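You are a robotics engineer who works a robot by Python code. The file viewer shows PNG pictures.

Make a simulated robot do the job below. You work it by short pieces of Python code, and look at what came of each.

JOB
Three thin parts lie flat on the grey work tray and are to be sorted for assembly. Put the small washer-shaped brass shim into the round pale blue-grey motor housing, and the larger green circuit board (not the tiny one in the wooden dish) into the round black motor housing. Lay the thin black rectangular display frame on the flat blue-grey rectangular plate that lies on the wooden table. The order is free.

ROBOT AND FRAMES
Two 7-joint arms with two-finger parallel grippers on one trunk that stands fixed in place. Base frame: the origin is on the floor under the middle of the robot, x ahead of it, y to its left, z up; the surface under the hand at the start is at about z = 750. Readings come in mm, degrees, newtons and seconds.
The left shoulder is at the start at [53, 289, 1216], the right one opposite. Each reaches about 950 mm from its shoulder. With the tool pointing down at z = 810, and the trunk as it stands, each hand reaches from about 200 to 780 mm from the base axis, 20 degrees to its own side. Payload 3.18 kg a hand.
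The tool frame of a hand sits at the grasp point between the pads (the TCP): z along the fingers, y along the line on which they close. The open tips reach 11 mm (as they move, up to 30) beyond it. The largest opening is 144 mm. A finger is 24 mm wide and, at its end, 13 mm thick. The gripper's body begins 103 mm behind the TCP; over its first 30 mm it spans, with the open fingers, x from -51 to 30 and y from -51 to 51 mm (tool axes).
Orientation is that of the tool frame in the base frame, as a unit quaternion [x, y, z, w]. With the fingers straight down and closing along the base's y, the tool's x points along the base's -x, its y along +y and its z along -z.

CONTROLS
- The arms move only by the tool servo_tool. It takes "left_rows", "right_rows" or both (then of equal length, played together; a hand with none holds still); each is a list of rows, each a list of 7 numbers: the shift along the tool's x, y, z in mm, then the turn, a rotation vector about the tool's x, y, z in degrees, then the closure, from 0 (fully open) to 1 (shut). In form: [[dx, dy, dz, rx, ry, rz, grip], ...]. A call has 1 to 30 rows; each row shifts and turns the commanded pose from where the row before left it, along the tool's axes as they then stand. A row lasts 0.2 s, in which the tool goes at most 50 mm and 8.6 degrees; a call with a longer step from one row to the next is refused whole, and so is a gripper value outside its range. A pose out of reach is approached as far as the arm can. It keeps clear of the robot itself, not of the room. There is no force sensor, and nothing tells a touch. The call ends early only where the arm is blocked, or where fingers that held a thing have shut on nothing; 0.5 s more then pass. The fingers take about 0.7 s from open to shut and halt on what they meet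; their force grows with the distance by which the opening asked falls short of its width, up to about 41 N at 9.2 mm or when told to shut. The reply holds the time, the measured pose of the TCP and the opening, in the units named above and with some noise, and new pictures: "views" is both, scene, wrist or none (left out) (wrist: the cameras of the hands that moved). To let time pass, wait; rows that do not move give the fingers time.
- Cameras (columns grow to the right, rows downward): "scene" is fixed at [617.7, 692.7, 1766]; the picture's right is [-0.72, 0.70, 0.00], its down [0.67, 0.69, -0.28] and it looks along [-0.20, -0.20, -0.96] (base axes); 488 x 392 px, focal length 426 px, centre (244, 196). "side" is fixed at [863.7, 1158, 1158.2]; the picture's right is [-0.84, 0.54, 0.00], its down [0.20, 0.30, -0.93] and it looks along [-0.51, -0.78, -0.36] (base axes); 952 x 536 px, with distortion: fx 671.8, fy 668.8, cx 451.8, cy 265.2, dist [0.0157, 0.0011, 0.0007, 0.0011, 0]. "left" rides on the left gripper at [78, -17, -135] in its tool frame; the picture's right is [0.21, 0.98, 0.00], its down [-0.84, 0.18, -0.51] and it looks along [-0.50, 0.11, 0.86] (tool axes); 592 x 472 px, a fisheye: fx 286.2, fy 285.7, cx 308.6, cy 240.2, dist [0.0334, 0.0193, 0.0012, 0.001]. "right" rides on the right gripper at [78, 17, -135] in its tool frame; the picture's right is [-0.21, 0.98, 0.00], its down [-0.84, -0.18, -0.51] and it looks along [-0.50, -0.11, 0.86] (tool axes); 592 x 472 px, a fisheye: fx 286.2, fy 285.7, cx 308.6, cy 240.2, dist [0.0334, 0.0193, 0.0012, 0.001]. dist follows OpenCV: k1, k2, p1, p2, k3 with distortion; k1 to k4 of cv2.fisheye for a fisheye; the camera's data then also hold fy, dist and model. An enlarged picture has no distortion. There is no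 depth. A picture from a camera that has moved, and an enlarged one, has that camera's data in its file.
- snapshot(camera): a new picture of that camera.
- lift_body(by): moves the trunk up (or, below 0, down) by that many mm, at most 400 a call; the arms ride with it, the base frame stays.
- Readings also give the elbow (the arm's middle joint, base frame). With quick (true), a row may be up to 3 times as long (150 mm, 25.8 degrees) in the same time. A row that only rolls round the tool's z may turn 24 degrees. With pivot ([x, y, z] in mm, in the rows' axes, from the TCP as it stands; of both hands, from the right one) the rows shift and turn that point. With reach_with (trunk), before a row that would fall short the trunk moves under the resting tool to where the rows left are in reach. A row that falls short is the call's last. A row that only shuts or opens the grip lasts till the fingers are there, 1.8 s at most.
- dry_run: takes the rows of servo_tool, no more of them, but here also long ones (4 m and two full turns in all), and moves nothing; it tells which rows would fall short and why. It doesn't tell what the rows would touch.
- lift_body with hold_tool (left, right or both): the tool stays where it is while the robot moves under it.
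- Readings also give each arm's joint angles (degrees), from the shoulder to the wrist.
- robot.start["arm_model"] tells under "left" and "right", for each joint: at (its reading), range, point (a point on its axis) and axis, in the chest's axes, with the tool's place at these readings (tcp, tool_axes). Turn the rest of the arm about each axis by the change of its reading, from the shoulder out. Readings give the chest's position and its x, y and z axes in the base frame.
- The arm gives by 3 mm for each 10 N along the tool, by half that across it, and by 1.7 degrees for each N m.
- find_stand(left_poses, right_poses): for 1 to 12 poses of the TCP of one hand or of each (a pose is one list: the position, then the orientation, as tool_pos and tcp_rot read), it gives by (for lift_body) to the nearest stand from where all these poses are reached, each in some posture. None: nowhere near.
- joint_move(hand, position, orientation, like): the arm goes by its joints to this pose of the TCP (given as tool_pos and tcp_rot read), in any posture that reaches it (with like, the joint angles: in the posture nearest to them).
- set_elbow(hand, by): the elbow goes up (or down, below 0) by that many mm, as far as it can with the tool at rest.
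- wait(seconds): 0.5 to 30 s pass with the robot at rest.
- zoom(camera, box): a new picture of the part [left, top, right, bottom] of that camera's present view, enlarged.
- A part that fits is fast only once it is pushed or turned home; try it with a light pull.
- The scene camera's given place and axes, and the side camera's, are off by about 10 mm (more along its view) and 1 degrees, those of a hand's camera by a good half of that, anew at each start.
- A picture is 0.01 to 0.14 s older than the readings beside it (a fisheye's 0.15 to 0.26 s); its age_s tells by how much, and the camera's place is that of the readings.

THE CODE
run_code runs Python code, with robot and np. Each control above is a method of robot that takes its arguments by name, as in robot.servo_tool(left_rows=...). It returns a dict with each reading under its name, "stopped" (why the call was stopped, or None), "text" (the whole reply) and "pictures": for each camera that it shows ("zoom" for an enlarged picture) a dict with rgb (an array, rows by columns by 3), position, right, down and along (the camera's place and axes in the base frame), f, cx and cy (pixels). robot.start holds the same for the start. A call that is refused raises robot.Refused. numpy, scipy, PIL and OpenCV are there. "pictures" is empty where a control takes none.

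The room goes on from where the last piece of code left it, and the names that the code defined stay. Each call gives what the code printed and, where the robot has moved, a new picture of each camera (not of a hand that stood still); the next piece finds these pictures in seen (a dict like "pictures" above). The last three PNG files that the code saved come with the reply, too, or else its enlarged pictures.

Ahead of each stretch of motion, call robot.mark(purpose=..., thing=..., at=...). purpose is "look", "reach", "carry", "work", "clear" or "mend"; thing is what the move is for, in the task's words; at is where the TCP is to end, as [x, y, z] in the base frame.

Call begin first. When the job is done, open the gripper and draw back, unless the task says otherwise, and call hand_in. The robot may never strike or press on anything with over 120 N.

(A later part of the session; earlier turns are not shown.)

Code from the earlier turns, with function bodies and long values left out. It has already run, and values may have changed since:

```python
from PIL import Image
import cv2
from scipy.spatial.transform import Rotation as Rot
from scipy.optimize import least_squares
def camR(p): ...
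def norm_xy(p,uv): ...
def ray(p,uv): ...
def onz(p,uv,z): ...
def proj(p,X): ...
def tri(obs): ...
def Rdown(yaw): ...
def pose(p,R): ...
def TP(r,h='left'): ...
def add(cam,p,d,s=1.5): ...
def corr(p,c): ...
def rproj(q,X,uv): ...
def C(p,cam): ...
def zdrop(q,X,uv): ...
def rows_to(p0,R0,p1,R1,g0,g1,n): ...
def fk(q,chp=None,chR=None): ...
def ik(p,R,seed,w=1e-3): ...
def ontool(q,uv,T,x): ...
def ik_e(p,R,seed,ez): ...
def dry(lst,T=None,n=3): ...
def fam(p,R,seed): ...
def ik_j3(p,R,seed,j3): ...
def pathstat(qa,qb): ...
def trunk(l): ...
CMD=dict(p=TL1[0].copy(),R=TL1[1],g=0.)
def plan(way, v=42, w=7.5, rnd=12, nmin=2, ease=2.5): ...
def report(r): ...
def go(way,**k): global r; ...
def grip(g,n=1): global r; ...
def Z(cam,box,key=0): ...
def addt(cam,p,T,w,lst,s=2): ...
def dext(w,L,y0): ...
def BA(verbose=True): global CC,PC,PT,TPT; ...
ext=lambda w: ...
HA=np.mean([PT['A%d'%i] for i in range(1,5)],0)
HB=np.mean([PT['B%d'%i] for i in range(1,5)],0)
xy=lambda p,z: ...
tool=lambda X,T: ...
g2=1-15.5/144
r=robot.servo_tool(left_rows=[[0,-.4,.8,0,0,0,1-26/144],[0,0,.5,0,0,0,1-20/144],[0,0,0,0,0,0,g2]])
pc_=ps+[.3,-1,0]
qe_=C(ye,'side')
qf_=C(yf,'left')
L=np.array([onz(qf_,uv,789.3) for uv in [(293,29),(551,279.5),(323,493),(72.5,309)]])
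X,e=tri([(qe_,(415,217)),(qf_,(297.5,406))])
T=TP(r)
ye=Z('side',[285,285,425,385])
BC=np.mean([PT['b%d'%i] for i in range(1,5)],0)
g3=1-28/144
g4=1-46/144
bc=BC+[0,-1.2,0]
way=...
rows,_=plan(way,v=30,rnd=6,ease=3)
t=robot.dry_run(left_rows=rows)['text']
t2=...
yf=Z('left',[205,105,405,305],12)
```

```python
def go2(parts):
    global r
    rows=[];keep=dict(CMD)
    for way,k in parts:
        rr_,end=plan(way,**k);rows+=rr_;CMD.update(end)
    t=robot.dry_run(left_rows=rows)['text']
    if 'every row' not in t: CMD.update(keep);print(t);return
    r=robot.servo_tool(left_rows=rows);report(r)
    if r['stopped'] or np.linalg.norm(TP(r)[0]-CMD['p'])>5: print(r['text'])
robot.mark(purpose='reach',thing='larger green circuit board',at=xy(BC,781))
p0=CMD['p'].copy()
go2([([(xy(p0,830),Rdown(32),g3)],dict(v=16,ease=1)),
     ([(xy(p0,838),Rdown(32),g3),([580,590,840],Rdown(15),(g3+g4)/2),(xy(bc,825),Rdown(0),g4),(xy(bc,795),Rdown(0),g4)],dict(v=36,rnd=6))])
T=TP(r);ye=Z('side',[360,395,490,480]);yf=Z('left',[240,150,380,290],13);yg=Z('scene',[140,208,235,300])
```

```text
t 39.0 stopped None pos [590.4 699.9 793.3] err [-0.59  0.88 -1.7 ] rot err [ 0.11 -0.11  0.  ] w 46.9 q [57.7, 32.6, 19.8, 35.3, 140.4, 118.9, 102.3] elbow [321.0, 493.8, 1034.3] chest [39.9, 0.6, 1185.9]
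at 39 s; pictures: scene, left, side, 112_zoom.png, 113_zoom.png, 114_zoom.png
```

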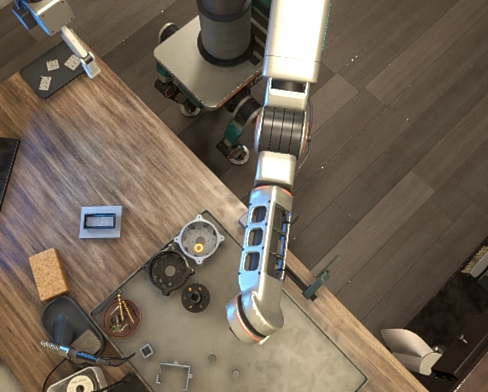

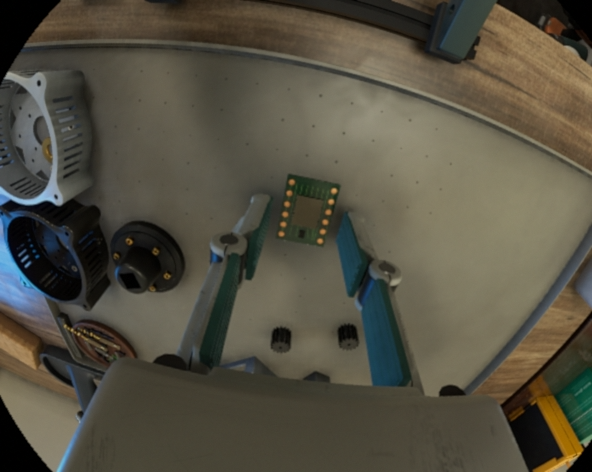

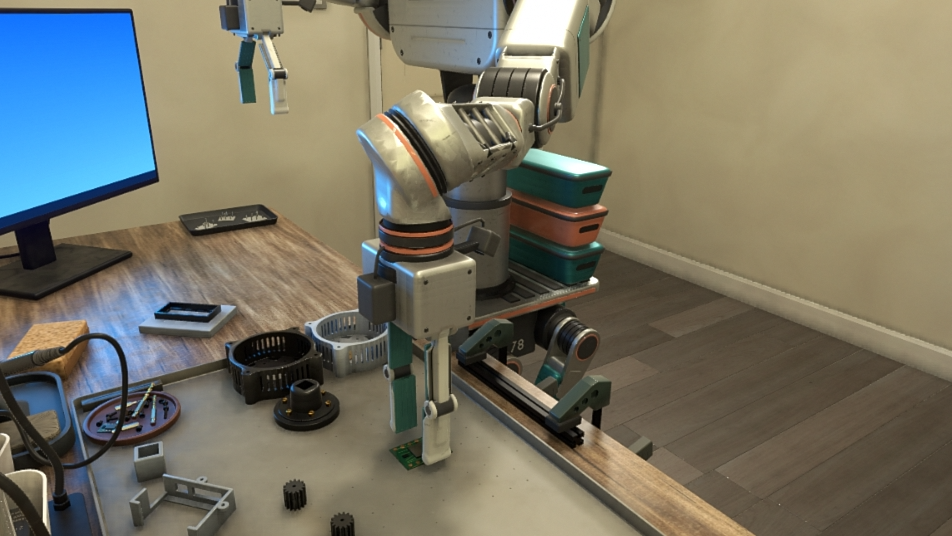

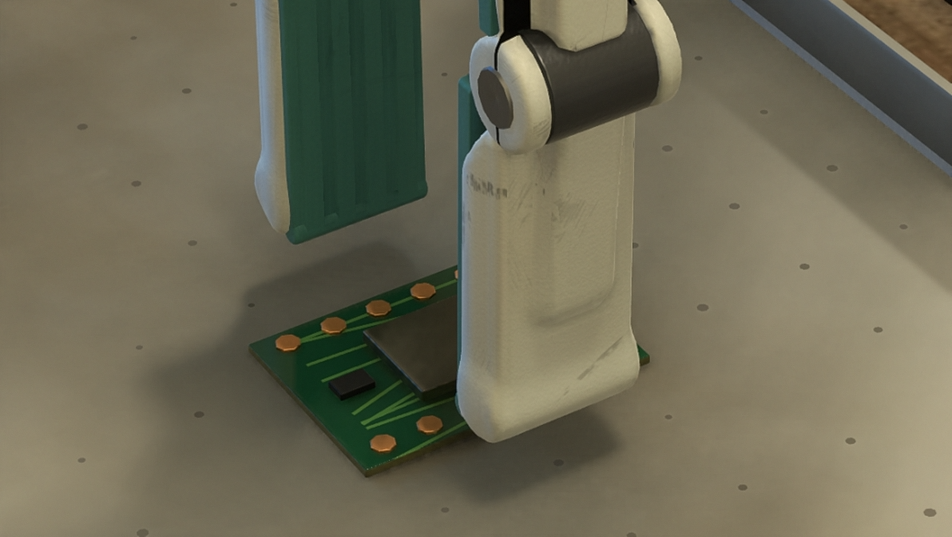

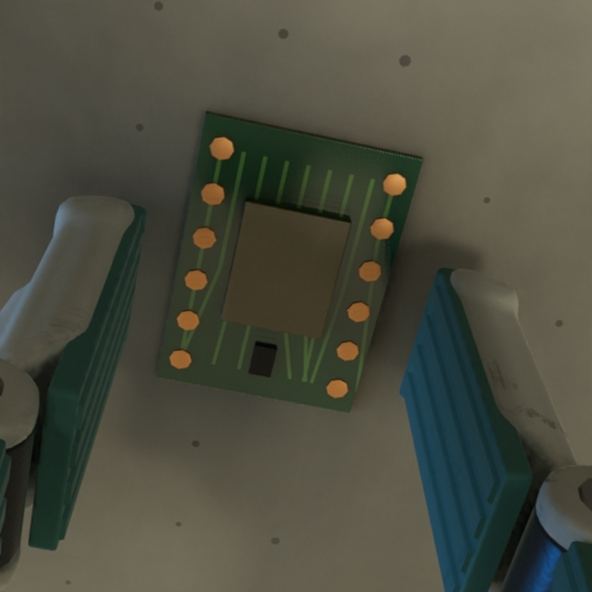

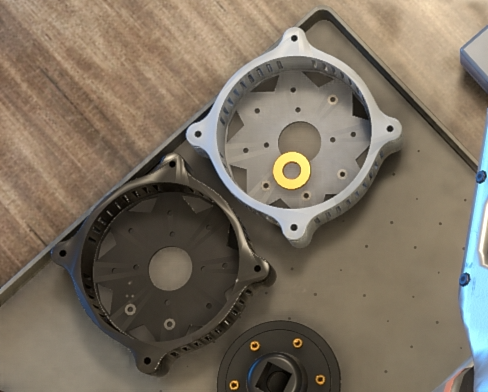

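```python
qf_=C(yf,'left');qe_=C(ye,'side')
B=np.array([onz(qf_,uv,753.3) for uv in [(206,112),(423,158),(351,412),(157,376)]]);Bt=tool(B,T);print(Bt,Bt.mean(0))
print(tri([(qe_,(249,347)),(qf_,(157,376))]),tri([(qe_,(366,470)),(qf_,(351,412))]))
if np.abs(Bt.mean(0)[:2]).max()<2:
    go([(xy(bc+[.4,0,0],782.3),Rdown(0),g4)],v=6,ease=1.5)
    T=TP(r);ye=Z('side',[360,395,490,480]);yf=Z('left',[240,150,380,290],14)
```

```text
[[ 24.86 -17.6   39.92]
 [ 24.77  18.31  39.99]
 [-25.17  18.47  40.09]
 [-25.05 -17.72  40.01]] [-0.15  0.36 40.  ]
(array([615.78, 682.21, 752.98]), [np.float64(0.06721535216863929), np.float64(0.0672153521686153)]) (array([615.78, 718.24, 753.51]), [np.float64(0.28886187572851746), np.float64(0.2888618757286326)])
t 40.6 stopped None pos [592.3 700.3 783.9] err [0.91 1.28 1.6 ] rot err [ 0.11 -0.11  0.11] w 45.5 q [58.6, 32.4, 21.2, 32.1, 140.6, 115.1, 103.7] elbow [323.3, 494.1, 1042.0] chest [38.8, -1.4, 1185.0]
at 41 s; pictures: scene, left, side, 117_zoom.png, 118_zoom.png
```

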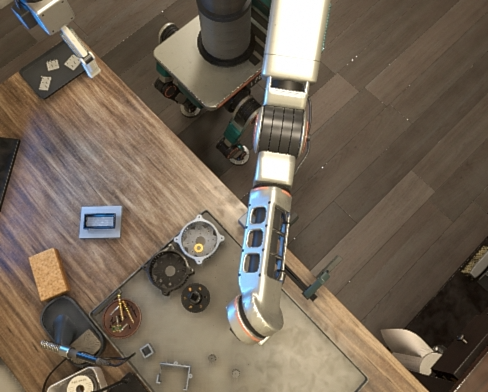

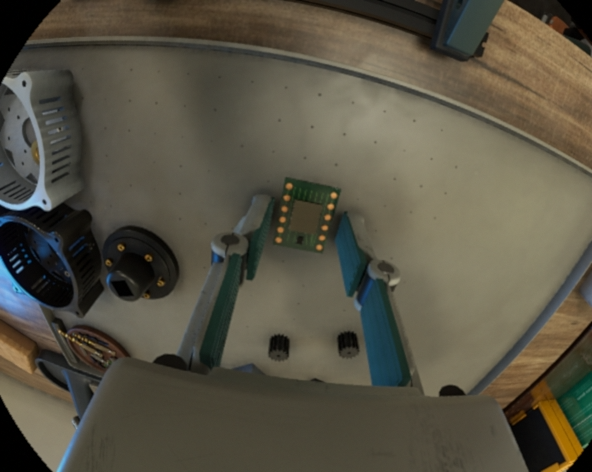

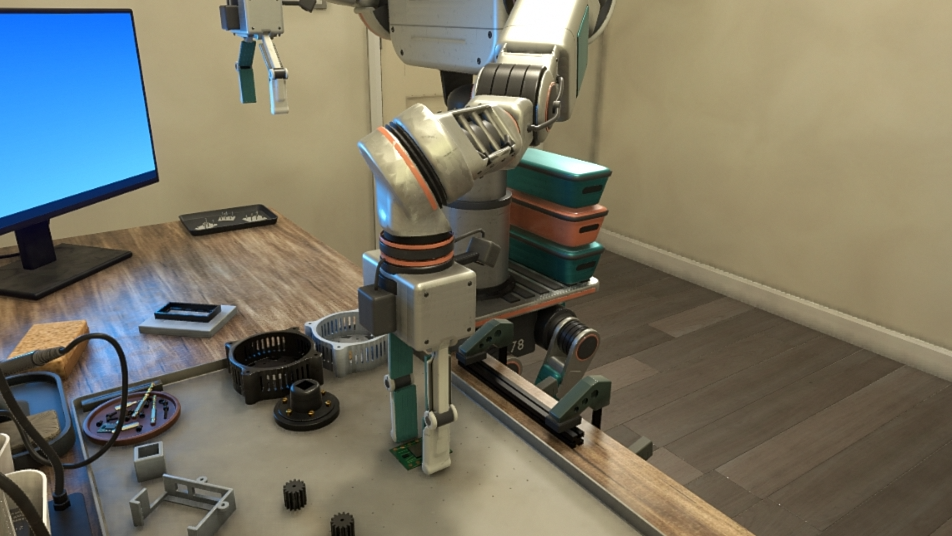

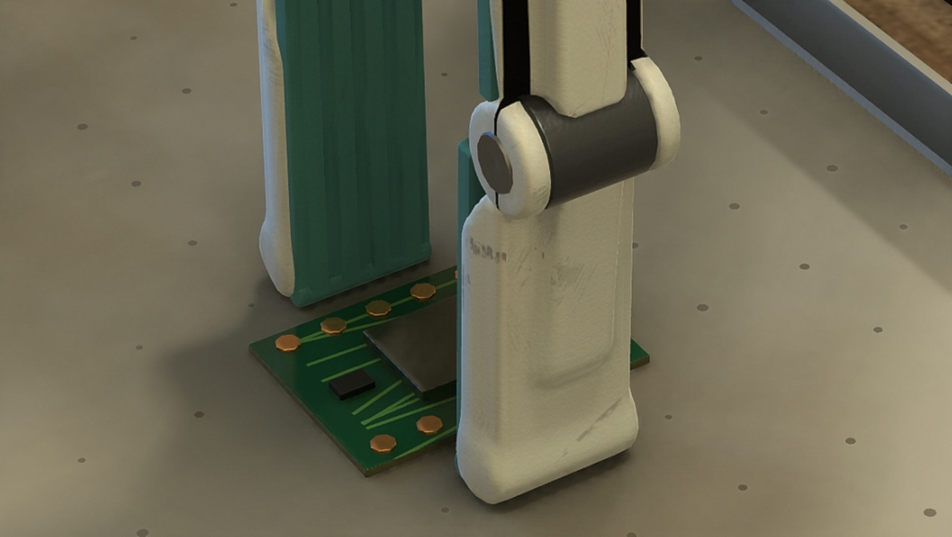

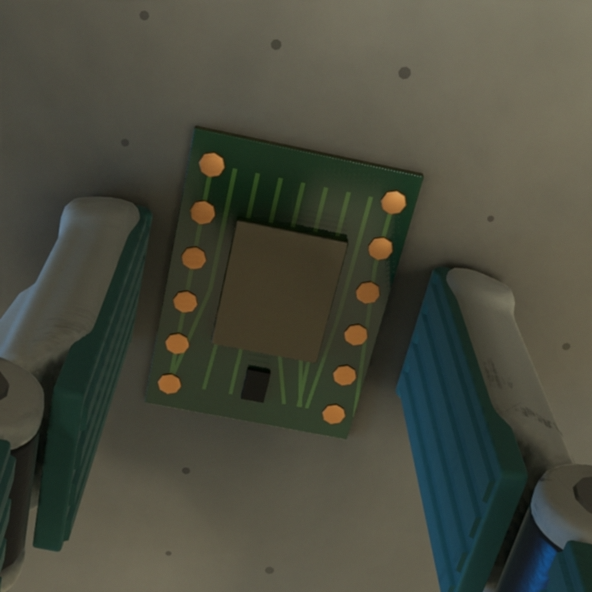

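```python
g5=1-29/144
grip(g5,3)
Tg=T=TP(r);ye=Z('side',[360,395,490,480]);yf=Z('left',[240,150,380,290],15)
```

```text
t 46.6 stopped None pos [592.1 700.5 783.4] err [0.71 1.48 1.1 ] rot err [ 0.   -0.23  0.11] w 27.6 q [58.6, 32.4, 21.2, 32.2, 140.6, 115.2, 103.7] elbow [323.3, 494.1, 1042.0] chest [38.7, -1.5, 1185.0]
at 47 s; pictures: scene, left, side, 121_zoom.png, 122_zoom.png
```

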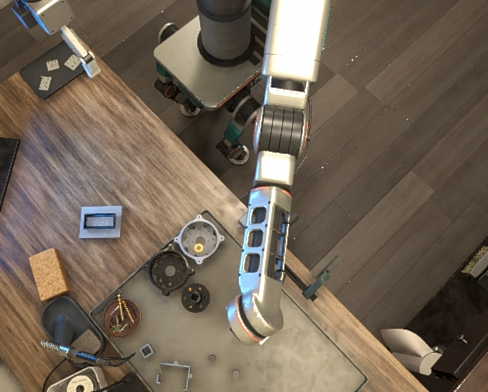

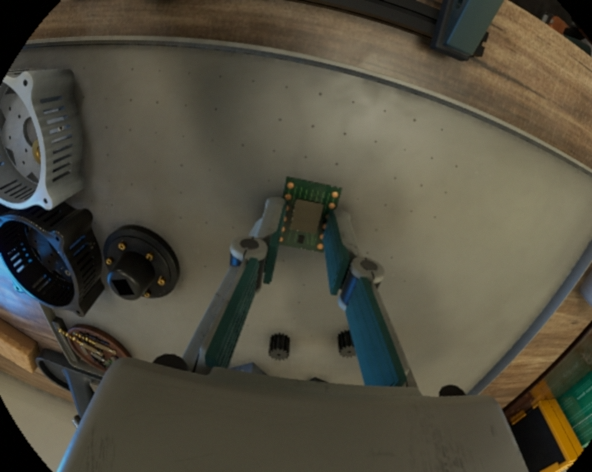

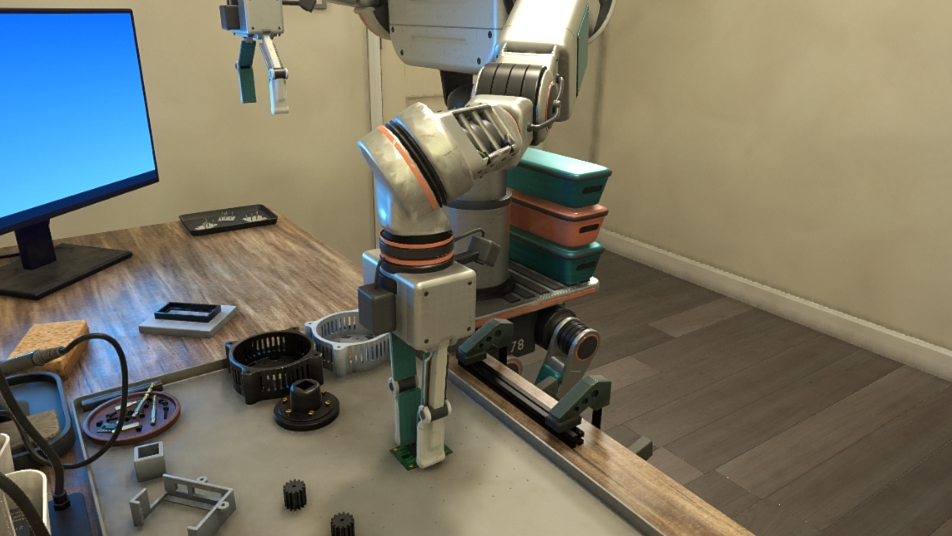

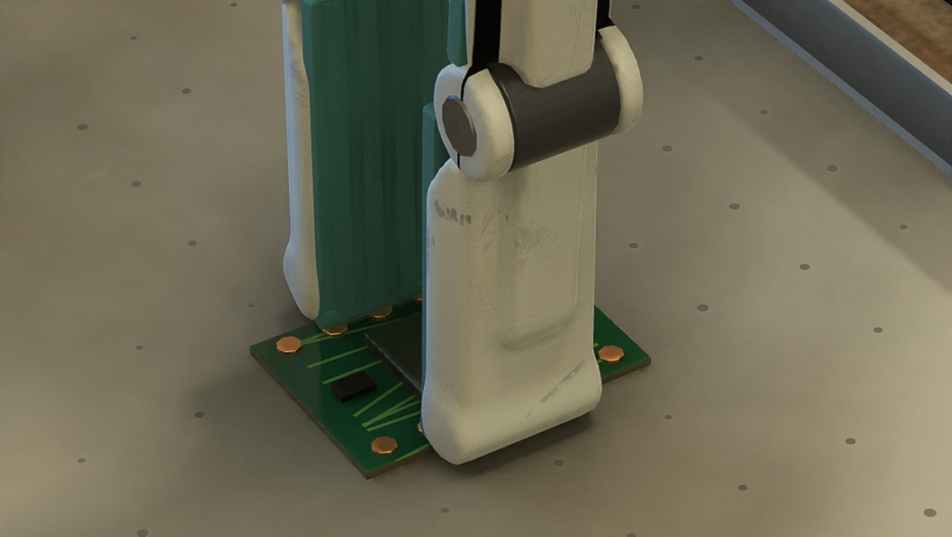

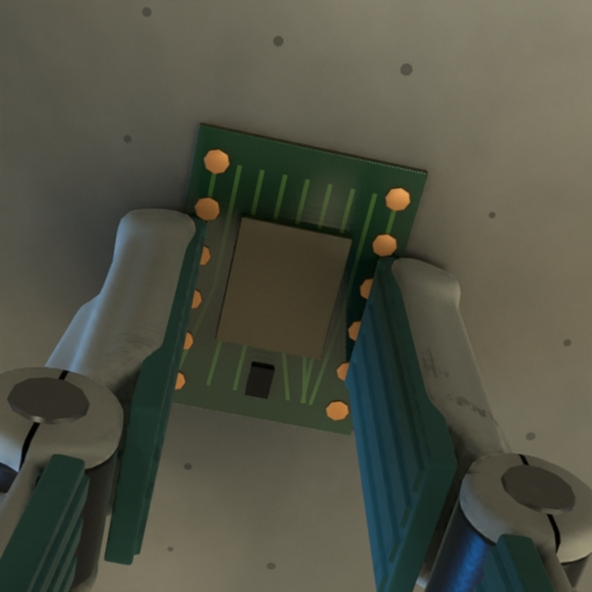

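```python
print(r['text'])
qf_=C(yf,'left');qe_=C(ye,'side')
for uv in [(278,41),(406,69),(146,12),(127,139),(492,215),(187,466),(271,566),(530,436),(567,342)]: print(onz(qf_,uv,752.2))
print(ontool(qe_,(458,126),T,-14),TPT['kn']+[0,27.6/2-72,dext(27.6,*TPT['arc'])])
print(ontool(qe_,(322,331),T,-12))
yh=Z('side',[385,430,465,478])
```

```text
t: 46.6
left_tool_pos: [592.1, 700.5, 783.4]
left_tcp_rot: [-0.001, 1.0, 0.0, 0.002]
left_gripper_width: 27.6
left_joint angles: [58.6, 32.4, 21.2, 32.2, 140.6, 115.2, 103.7]
left_elbow: [323.3, 494.1, 1042.0]
right_tool_pos: [493.5, 35.2, 1005.4]
right_tcp_rot: [0.0, 1.0, 0.0, 0.001]
right_gripper_width: 143.7
right_joint angles: [105.3, 5.5, -94.0, 88.1, -110.9, 106.3, -131.8]
right_elbow: [415.9, -293.5, 1264.5]
left joints allow a turn about the tool's z of: [280.0, -70.0]
trunk travel left (down, up): [-266.0, 104.0]
chest position: [38.7, -1.5, 1185.0]
chest axes: [[0.999, 0.0, -0.0436], [0.0, 1.0, 0.0006], [0.0436, -0.0006, 0.999]]
[551.03 692.92 752.2 ]
[550.99 712.48 752.2 ]
[551.05 673.25 752.2 ]
[570.62 673.3  752.2 ]
[570.63 732.12 752.2 ]
[629.17 692.74 752.2 ]
[648.78 712.46 752.2 ]
[609.71 751.55 752.2 ]
[590.09 751.6  752.2 ]
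[-14.    28.08 -31.27] [ 13.99  28.35 -32.2 ]
[-12.   -16.18  30.81]
at 47 s; pictures: 124_zoom.png
```

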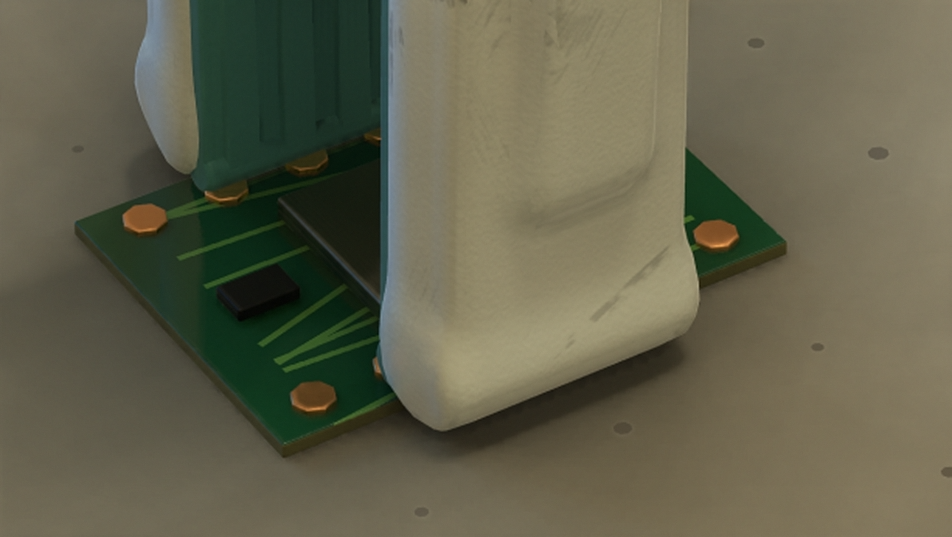

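```python
robot.mark(purpose='mend',thing='larger green circuit board',at=xy(BC,781))
g4=1-45/144
r=robot.servo_tool(left_rows=[[0,0,-2.5,0,0,0,g5],[0,0,-.5,0,0,0,g4],[0,0,0,0,0,0,g4],[0,0,1,0,0,0,g4],[0,0,3,0,0,0,g4],[0,0,2.5,0,0,0,g4]])
CMD['p']=CMD['p']+[0,0,-3.5];CMD['g']=g4;report(r)
T=TP(r);ye=Z('side',[360,395,490,480]);yf=Z('left',[240,150,380,290],16);yh=Z('side',[385,430,465,478])
```

```text
t 48.6 stopped None pos [592.1 701.5 782.6] err [0.71 2.48 3.8 ] rot err [ 0.23 -0.11  0.11] w 45.8 q [59.4, 32.5, 21.5, 30.6, 140.4, 113.9, 104.2] elbow [328.0, 494.0, 1047.1] chest [38.5, -1.9, 1186.8]
at 49 s; pictures: scene, left, side, 126_zoom.png, 127_zoom.png, 128_zoom.png
```

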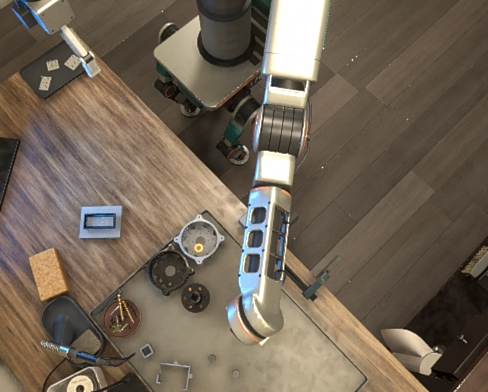

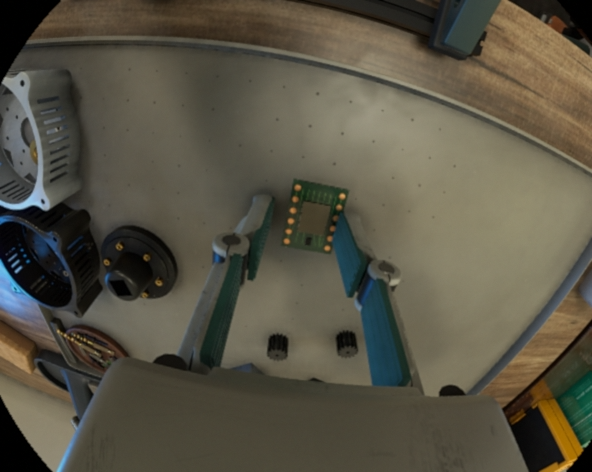

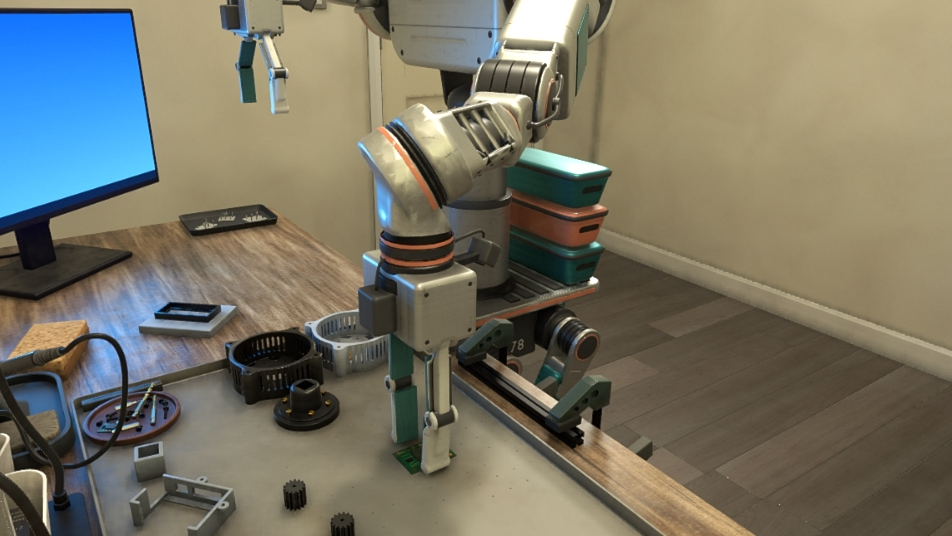

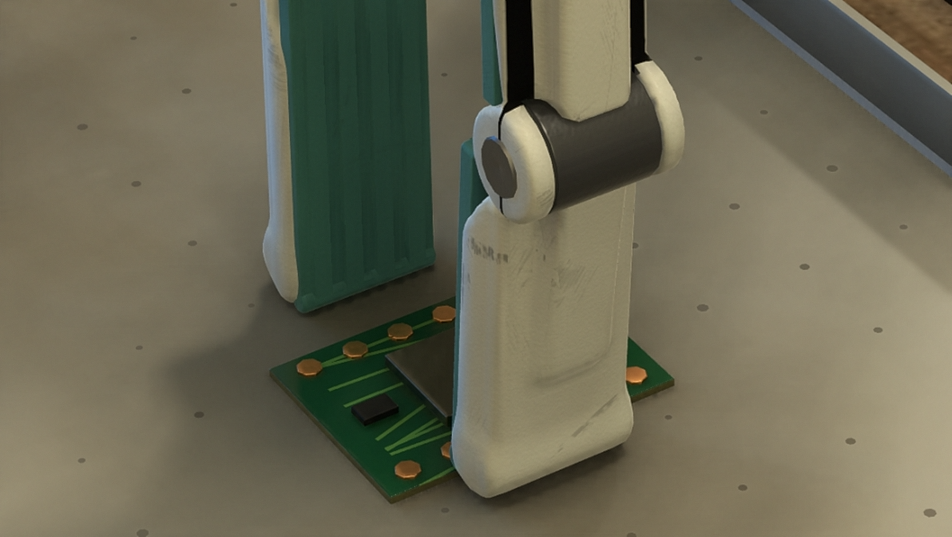

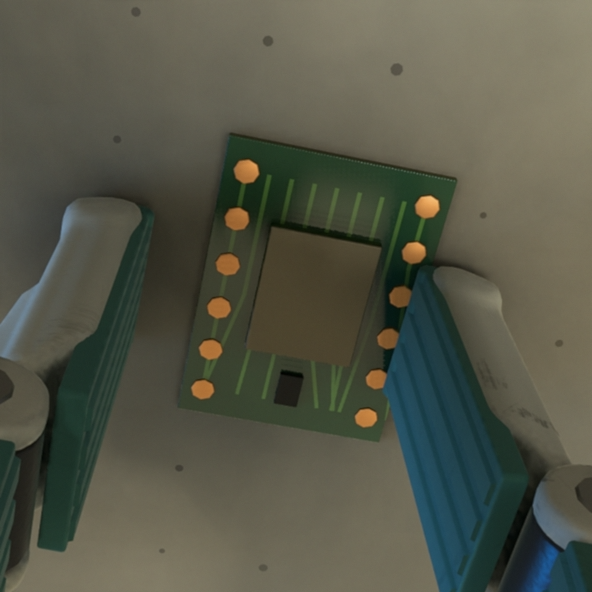

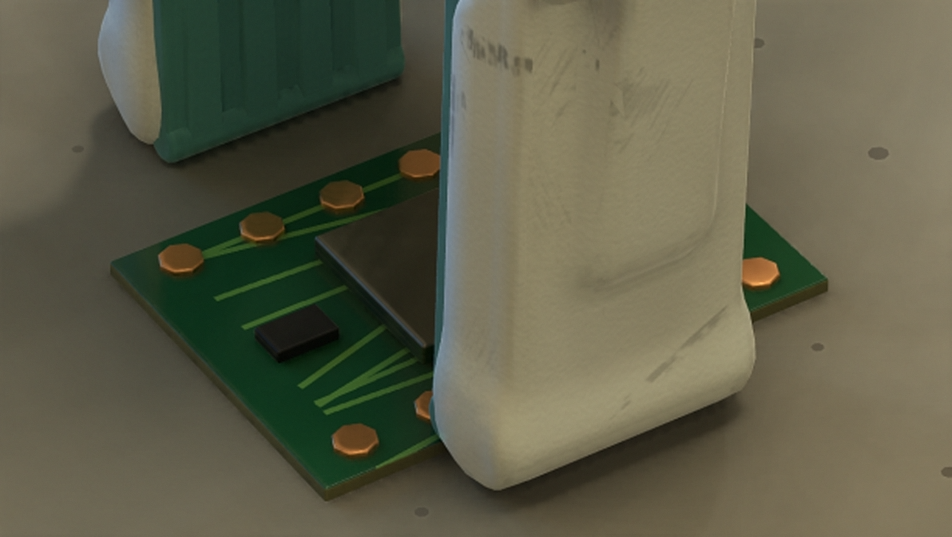

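```python
qf_=C(yf,'left');qe_=C(ye,'side')
B=np.array([onz(qf_,uv,753.3) for uv in [(229,134),(457,179),(380,442),(178,406)]]);Bt=tool(B,T);print(Bt,Bt.mean(0),B.mean(0))
print([onz(qe_,uv,753.3) for uv in [(269,372),(391,498),(675,379)]])
dy=float(Bt.mean(0)[1]);p0=CMD['p'].copy();p1=p0+[-.6,dy+.8,0]
g4=1-48/144
go2([([(xy(p0,792),Rdown(0),CMD['g'])],dict(v=7,ease=1)),([(xy(p1,793),Rdown(0),g4)],dict(v=4,ease=1)),([(xy(p1,778.3),Rdown(0),g4)],dict(v=5,ease=1.5))])
T=TP(r);ye=Z('side',[360,395,490,480]);yf=Z('left',[240,150,380,290],17);yh=Z('side',[385,430,465,478])
```

```text
[[ 26.45 -12.87  29.2 ]
 [ 26.75  23.25  29.34]
 [-23.47  23.78  29.44]
 [-23.45 -12.57  29.3 ]] [ 1.57  5.4  29.32] [590.58 707.01 753.3 ]
[array([616.44, 689.61, 753.3 ]), array([615.95, 725.2 , 753.3 ]), array([565.93, 724.75, 753.3 ])]
t 50.8 stopped None pos [591.1 706.7 783.4] err [0.31 1.48 5.1 ] rot err [0.   0.   0.11] w 47.6 q [61.5, 33.1, 22.5, 26.8, 139.9, 111.4, 104.6] elbow [331.1, 497.8, 1056.7] chest [38.4, -1.9, 1186.8]
t: 50.8
left_tool_pos: [591.1, 706.7, 783.4]
left_tcp_rot: [-0.001, 1.0, 0.0, 0.0]
left_gripper_width: 47.6
left_joint angles: [61.5, 33.1, 22.5, 26.8, 139.9, 111.4, 104.6]
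left_elbow: [331.1, 497.8, 1056.7]
right_tool_pos: [493.0, 34.7, 1005.5]
right_tcp_rot: [0.0, 1.0, 0.001, 0.002]
right_gripper_width: 143.6
right_joint angles: [105.3, 5.5, -94.0, 88.1, -110.9, 106.3, -131.8]
right_elbow: [415.9, -293.5, 1264.5]
left joints allow a turn about the tool's z of: [280.0, -70.0]
trunk travel left (down, up): [-266.0, 104.0]
chest position: [38.4, -1.9, 1186.8]
chest axes: [[0.9991, 0.0001, -0.0428], [0.0, 1.0, 0.0011], [0.0428, -0.0011, 0.9991]]
at 51 s; pictures: scene, left, side, 132_zoom.png, 133_zoom.png, 134_zoom.png
```

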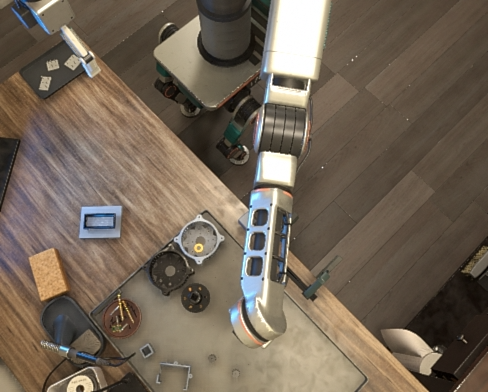

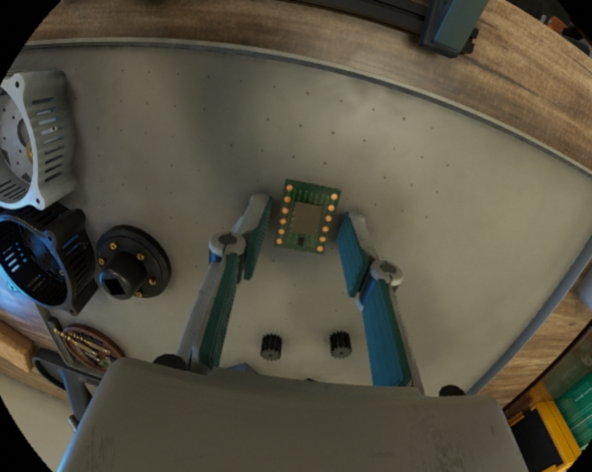

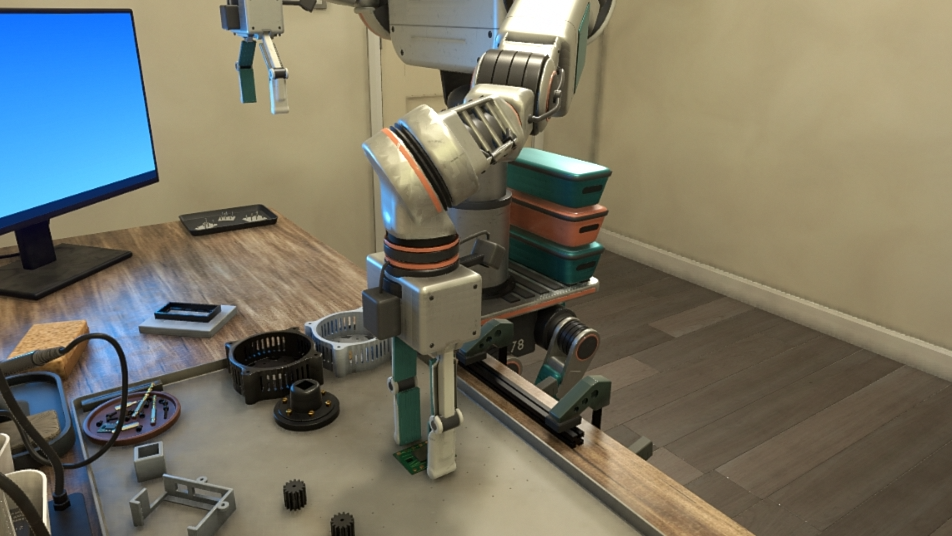

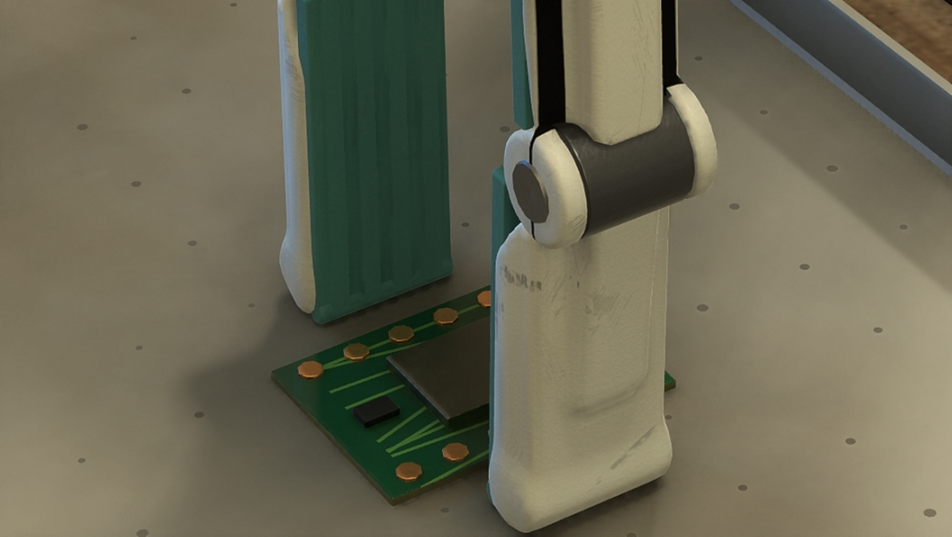

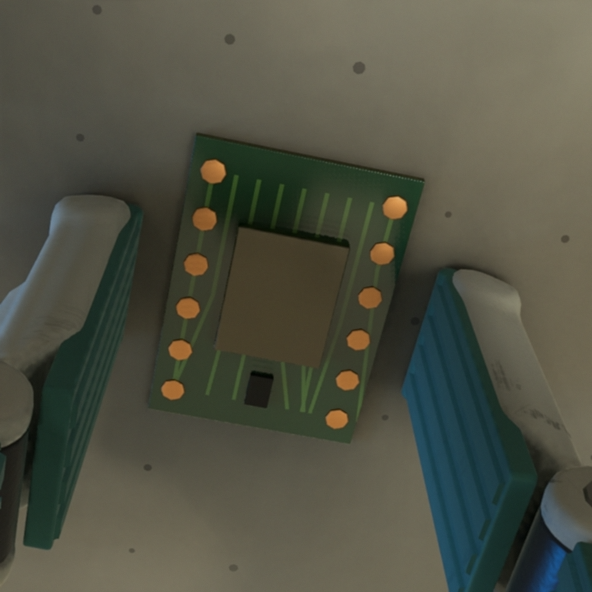

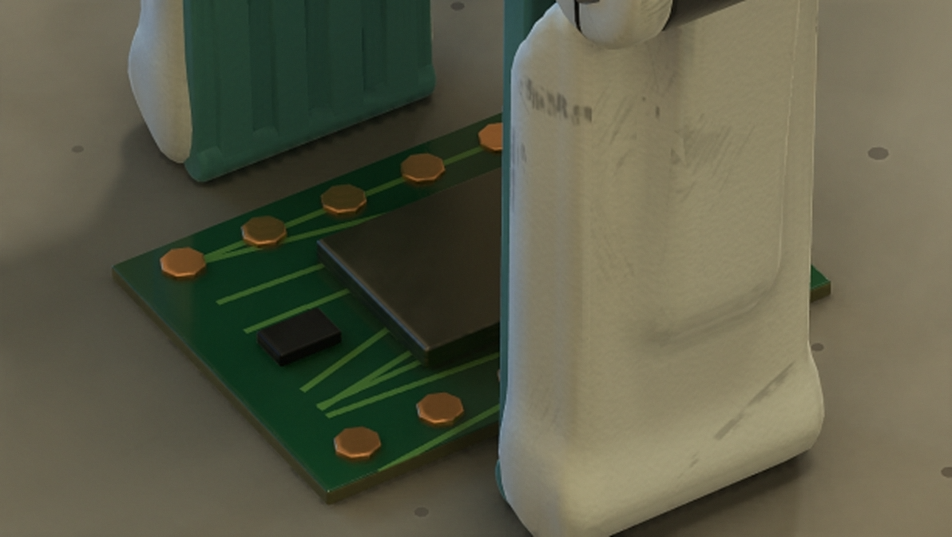

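```python
import os,glob
def cen(img,uv,rad=11):
    g=img.astype(float).mean(2);x,y=int(uv[0]),int(uv[1]);x0,y0=max(x-rad,0),max(y-rad,0);P=g[y0:y+rad+1,x0:x+rad+1];P=cv2.GaussianBlur(P,(0,0),1)
    bg=np.percentile(P,65);W=np.clip(bg-P-.4*(bg-P.min()),0,None);Y,X=np.mgrid[:P.shape[0],:P.shape[1]];return np.array([(W*X).sum()/W.sum()+x0,(W*Y).sum()/W.sum()+y0])
qe_=C(ye,'side')
D=np.array([onz(qe_,cen(ye['rgb'],uv),752.2) for uv in [(186,91),(82,127),(136,183),(192,243),(199,414),(81,460),(734,206),(832,168),(804,267),(702,307),(878,329),(850,440),(742,487),(930,512)]]);print(D[:,:2])
ij=np.round((D[:,:2]-[551.3,632.9])/19.55);A=np.c_[np.ones(len(D)),ij];G=np.linalg.lstsq(A,D[:,:2],rcond=None)[0];print(G,np.abs(A@G-D[:,:2]).max())
qf_=C(yf,'left');cpos=tool(qf_['position'],T);cR=T[1].inv().as_matrix()@camR(qf_);print(cpos)
def pnp(img,uvs,T0,intr):
    U=np.array([cen(img,uv) for uv in uvs])
    def cam(x):
        R=(Rot.from_rotvec(np.radians(x[3:]))*T0[1]).as_matrix();q=dict(intr);q['position']=T0[0]+x[:3]+R@cpos;q['right'],q['down'],q['along']=(R@cR).T;return q
    X=np.array([onz(cam(np.zeros(6)),uv,752.2) for uv in U]);ij=np.round((X[:,:2]-G[0])@np.linalg.inv(G[1:]));X=np.c_[np.c_[np.ones(len(X)),ij]@G,np.full(len(X),752.2)]
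    s=least_squares(lambda x:np.r_[(proj(cam(x),X)-U).ravel()/.3,x[3:]/.1],np.zeros(6));return T0[0]+s.x[:3],s.x,np.abs(s.fun).max()*.3
L=lambda n:np.array(Image.open('%03d_zoom.png'%n).convert('RGB'))
print('hover',pnp(L(113),[(283,34),(404,61),(139,127),(486,200),(195,443),(275,541),(559,323),(178,524)],(np.array([590.4,699.9,793.3]),Rdown(0)),yf))
print('touch1',pnp(L(118),[(276,44),(404,73),(144,15),(125,142),(490,218),(185,470),(269,570),(566,346)],(np.array([592.3,700.3,783.9]),Rdown(0)),yf))
print('closed',pnp(L(122),[(278,41),(406,69),(146,12),(127,139),(492,215),(187,466),(271,566),(567,342)],(np.array([592.1,700.5,783.4]),Rdown(0)),yf))
print('on edge',pnp(L(127),[(267,41),(396,69),(136,12),(117,139),(483,215),(179,468),(263,568),(559,343)],(np.array([592.1,701.5,782.6]),Rdown(0)),yf))
print('now',pnp(yf['rgb'],[(229,39),(358,68),(80,138),(448,214),(147,467),(233,568),(565,238),(385,417)],T,yf))
yi=Z('side',[380,425,430,455]);yj=Z('side',[415,455,470,488])
```

```text
[[590.3  613.36]
 [609.8  613.42]
 [609.87 632.94]
 [609.92 652.46]
 [629.14 691.35]
 [649.01 691.52]
 [531.94 691.44]
 [512.41 691.38]
 [532.   710.97]
 [551.55 710.96]
 [532.05 730.48]
 [551.61 750.01]
 [571.13 750.02]
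 [551.67 769.53]]
[[551.34 632.89]
 [ 19.49   0.01]
 [  0.04  19.52]] 0.28374028298946996
[  83.58  -15.36 -139.01]
Traceback (most recent call last):
  File "code45", line 17, in <module>
    print('hover',pnp(L(113),[(283,34),(404,61),(139,127),(486,200),(195,443),(275,541),(559,323),(178,524)],(np.array([590.4,699.9,793.3]),Rdown(0)),yf))
                      ~^^^^^
  File "code45", line 16, in <lambda>
    L=lambda n:np.array(Image.open('%03d_zoom.png'%n).convert('RGB'))
                        ~~~~~~~~~~^^^^^^^^^^^^^^^^^^^
FileNotFoundError: [Errno 2] No such file or directory: '113_zoom.png'
at 51 s; pictures: none, as the robot has not moved
```

```python
print(os.getcwd(),sorted(os.listdir('.'))[-12:],glob.glob('**/*113_zoom*',recursive=True))
print('now',pnp(yf['rgb'],[(229,39),(358,68),(80,138),(448,214),(147,467),(233,568),(565,238),(385,417)],T,yf))
yi=Z('side',[380,425,430,455]);yj=Z('side',[415,455,470,488])
```

```text
/workdir/runs/start0 ['.link', '.mark', '.new', '.shown', 'now.json', 'pics', 'printed.txt', 'r.png', 's.png'] ['pics/113_zoom.json', 'pics/113_zoom.png']
now (array([591.27, 706.22, 784.28]), array([ 0.17, -0.48,  0.88,  0.37, -0.03,  0.09]), np.float64(3.057379147388986))
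at 51 s; pictures: 136_zoom.png, 137_zoom.png
```

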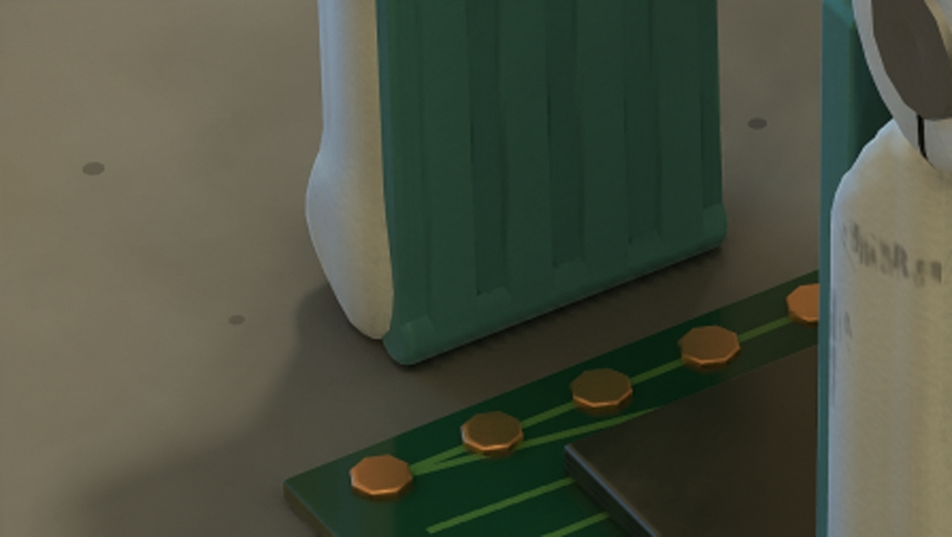

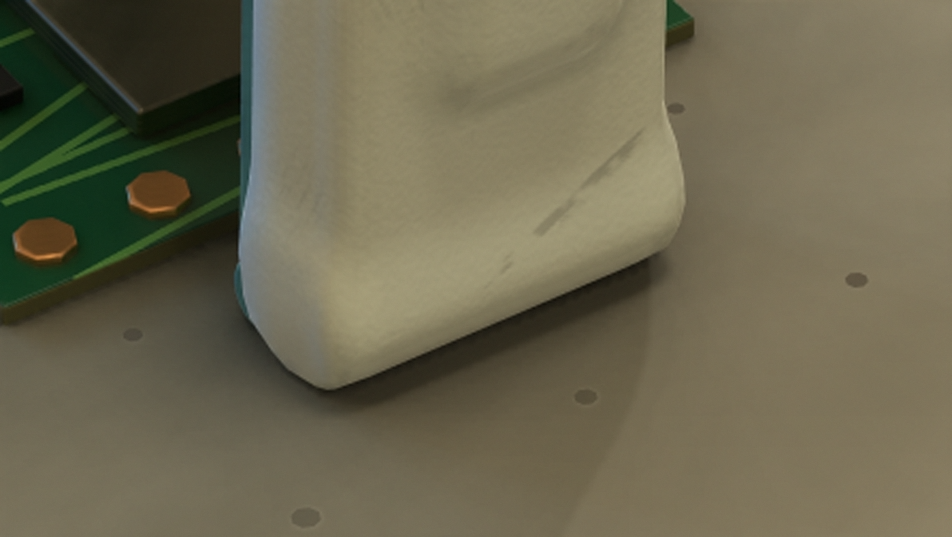

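```python
L=lambda n:np.array(Image.open('pics/%03d_zoom.png'%n).convert('RGB'))
def pnp(img,uvs,T0,intr):
    U=np.array([cen(img,uv) for uv in uvs])
    def cam(x):
        R=T0[1].as_matrix();q=dict(intr);q['position']=T0[0]+x[:3]+R@cpos;q['right'],q['down'],q['along']=(R@cR).T;return q
    X=np.array([onz(cam(np.zeros(3)),uv,752.2) for uv in U]);ij=np.round((X[:,:2]-G[0])@np.linalg.inv(G[1:]));X=np.c_[np.c_[np.ones(len(X)),ij]@G,np.full(len(X),752.2)]
    s=least_squares(lambda x:(proj(cam(x),X)-U).ravel(),np.zeros(3),loss='soft_l1',f_scale=.5);return T0[0]+s.x[:3],s.x,np.abs(s.fun).max()
RR=lambda a:Rot.from_rotvec(np.radians(a))*Rdown(0)
print('hover',pnp(L(113),[(283,34),(404,61),(139,127),(486,200),(195,443),(275,541),(559,323)],(np.array([590.4,699.9,793.3]),RR([.11,-.11,0])),yf))
print('touch1',pnp(L(118),[(276,44),(404,73),(125,142),(490,218),(185,470),(269,570),(566,346)],(np.array([592.3,700.3,783.9]),RR([.11,-.11,.11])),yf))
print('closed',pnp(L(122),[(278,41),(406,69),(127,139),(492,215),(187,466),(271,566),(567,342)],(np.array([592.1,700.5,783.4]),RR([0,-.23,.11])),yf))
print('on edge',pnp(L(127),[(267,41),(396,69),(117,139),(483,215),(179,468),(263,568),(559,343)],(np.array([592.1,701.5,782.6]),RR([.23,-.11,.11])),yf))
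print('now',pnp(yf['rgb'],[(229,39),(358,68),(80,138),(448,214),(147,467),(233,568),(565,238)],T,yf))
i2=dict(yf);j=__import__('json').load(open('pics/089_zoom.json'));print(j)
for k in ('f','cx','cy'): i2[k]=j[k]
R32=Rot.from_rotvec(np.radians([.18,0,.16]))*Rdown(32)
print('shim low',pnp(L(89),[(224,92),(437,90),(330,191),(535,188),(151,525)],(np.array([566.1,619.5,782.5]),R32),i2))
print('shim closed',pnp(L(93),[(228,98),(443,96),(334,197),(541,195),(525,374),(37,293)],(np.array([566.7,617.7,782.2]),R32),i2))
```

```text
hover (array([591.26, 698.29, 794.24]), array([ 0.86, -1.61,  0.94]), np.float64(0.7882240566408427))
touch1 (array([592.01, 699.51, 784.02]), array([-0.29, -0.79,  0.12]), np.float64(0.6281999183942162))
closed (array([592.33, 699.34, 784.8 ]), array([ 0.23, -1.16,  1.4 ]), np.float64(0.7462830675576697))
on edge (array([592.23, 700.72, 784.18]), array([ 0.13, -0.78,  1.58]), np.float64(0.6042393881464818))
now (array([591.37, 706.39, 783.95]), array([ 0.27, -0.31,  0.55]), np.float64(0.5065614098602111))
{'position': [511.2, 562.2, 917.7], 'right': [-0.6958, 0.7183, 0.0031], 'down': [0.6195, 0.598, 0.5087], 'along': [0.3636, 0.3558, -0.861], 'f': 1360.4, 'cx': 288.5, 'cy': 397.6, 'age_s': 0.166}
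shim low (array([568.16, 618.05, 784.68]), array([ 2.06, -1.45,  2.18]), np.float64(0.695212996047502))
shim closed (array([568.37, 617.44, 783.19]), array([ 1.67, -0.26,  0.99]), np.float64(0.7564502272658729))
at 51 s; pictures: none, as the robot has not moved
```

```python
g5=1-33.8/144
r=robot.servo_tool(left_rows=[[0,0,-1,0,0,0,1-42/144],[0,0,-1,0,0,0,1-37.5/144],[0,0,-.5,0,0,0,g5],[0,0,-.2,0,0,0,g5],[0,0,-.1,0,0,0,g5]])
CMD['p']=CMD['p']+[0,0,2.8];CMD['g']=g5;report(r)
T=TP(r);yf=Z('left',[240,150,380,290],17);yh=Z('side',[385,430,465,478]);yi=Z('side',[380,428,430,458])
print('now',pnp(yf['rgb'],[(229,39),(358,68),(80,138),(448,214),(147,467),(233,568),(565,238)],T,yf))
```

```text
t 51.8 stopped None pos [590.7 709.1 782.3] err [-0.09  3.88  1.2 ] rot err [ 0.23 -0.23  0.11] w 34.0 q [60.8, 33.0, 22.5, 28.3, 139.8, 112.2, 104.3] elbow [328.7, 495.5, 1048.4] chest [38.9, -1.5, 1186.6]
now (array([591.86, 706.92, 784.37]), array([ 1.16, -2.18,  2.07]), np.float64(1.1664012723054782))
at 52 s; pictures: scene, left, side, 139_zoom.png, 140_zoom.png, 141_zoom.png
```

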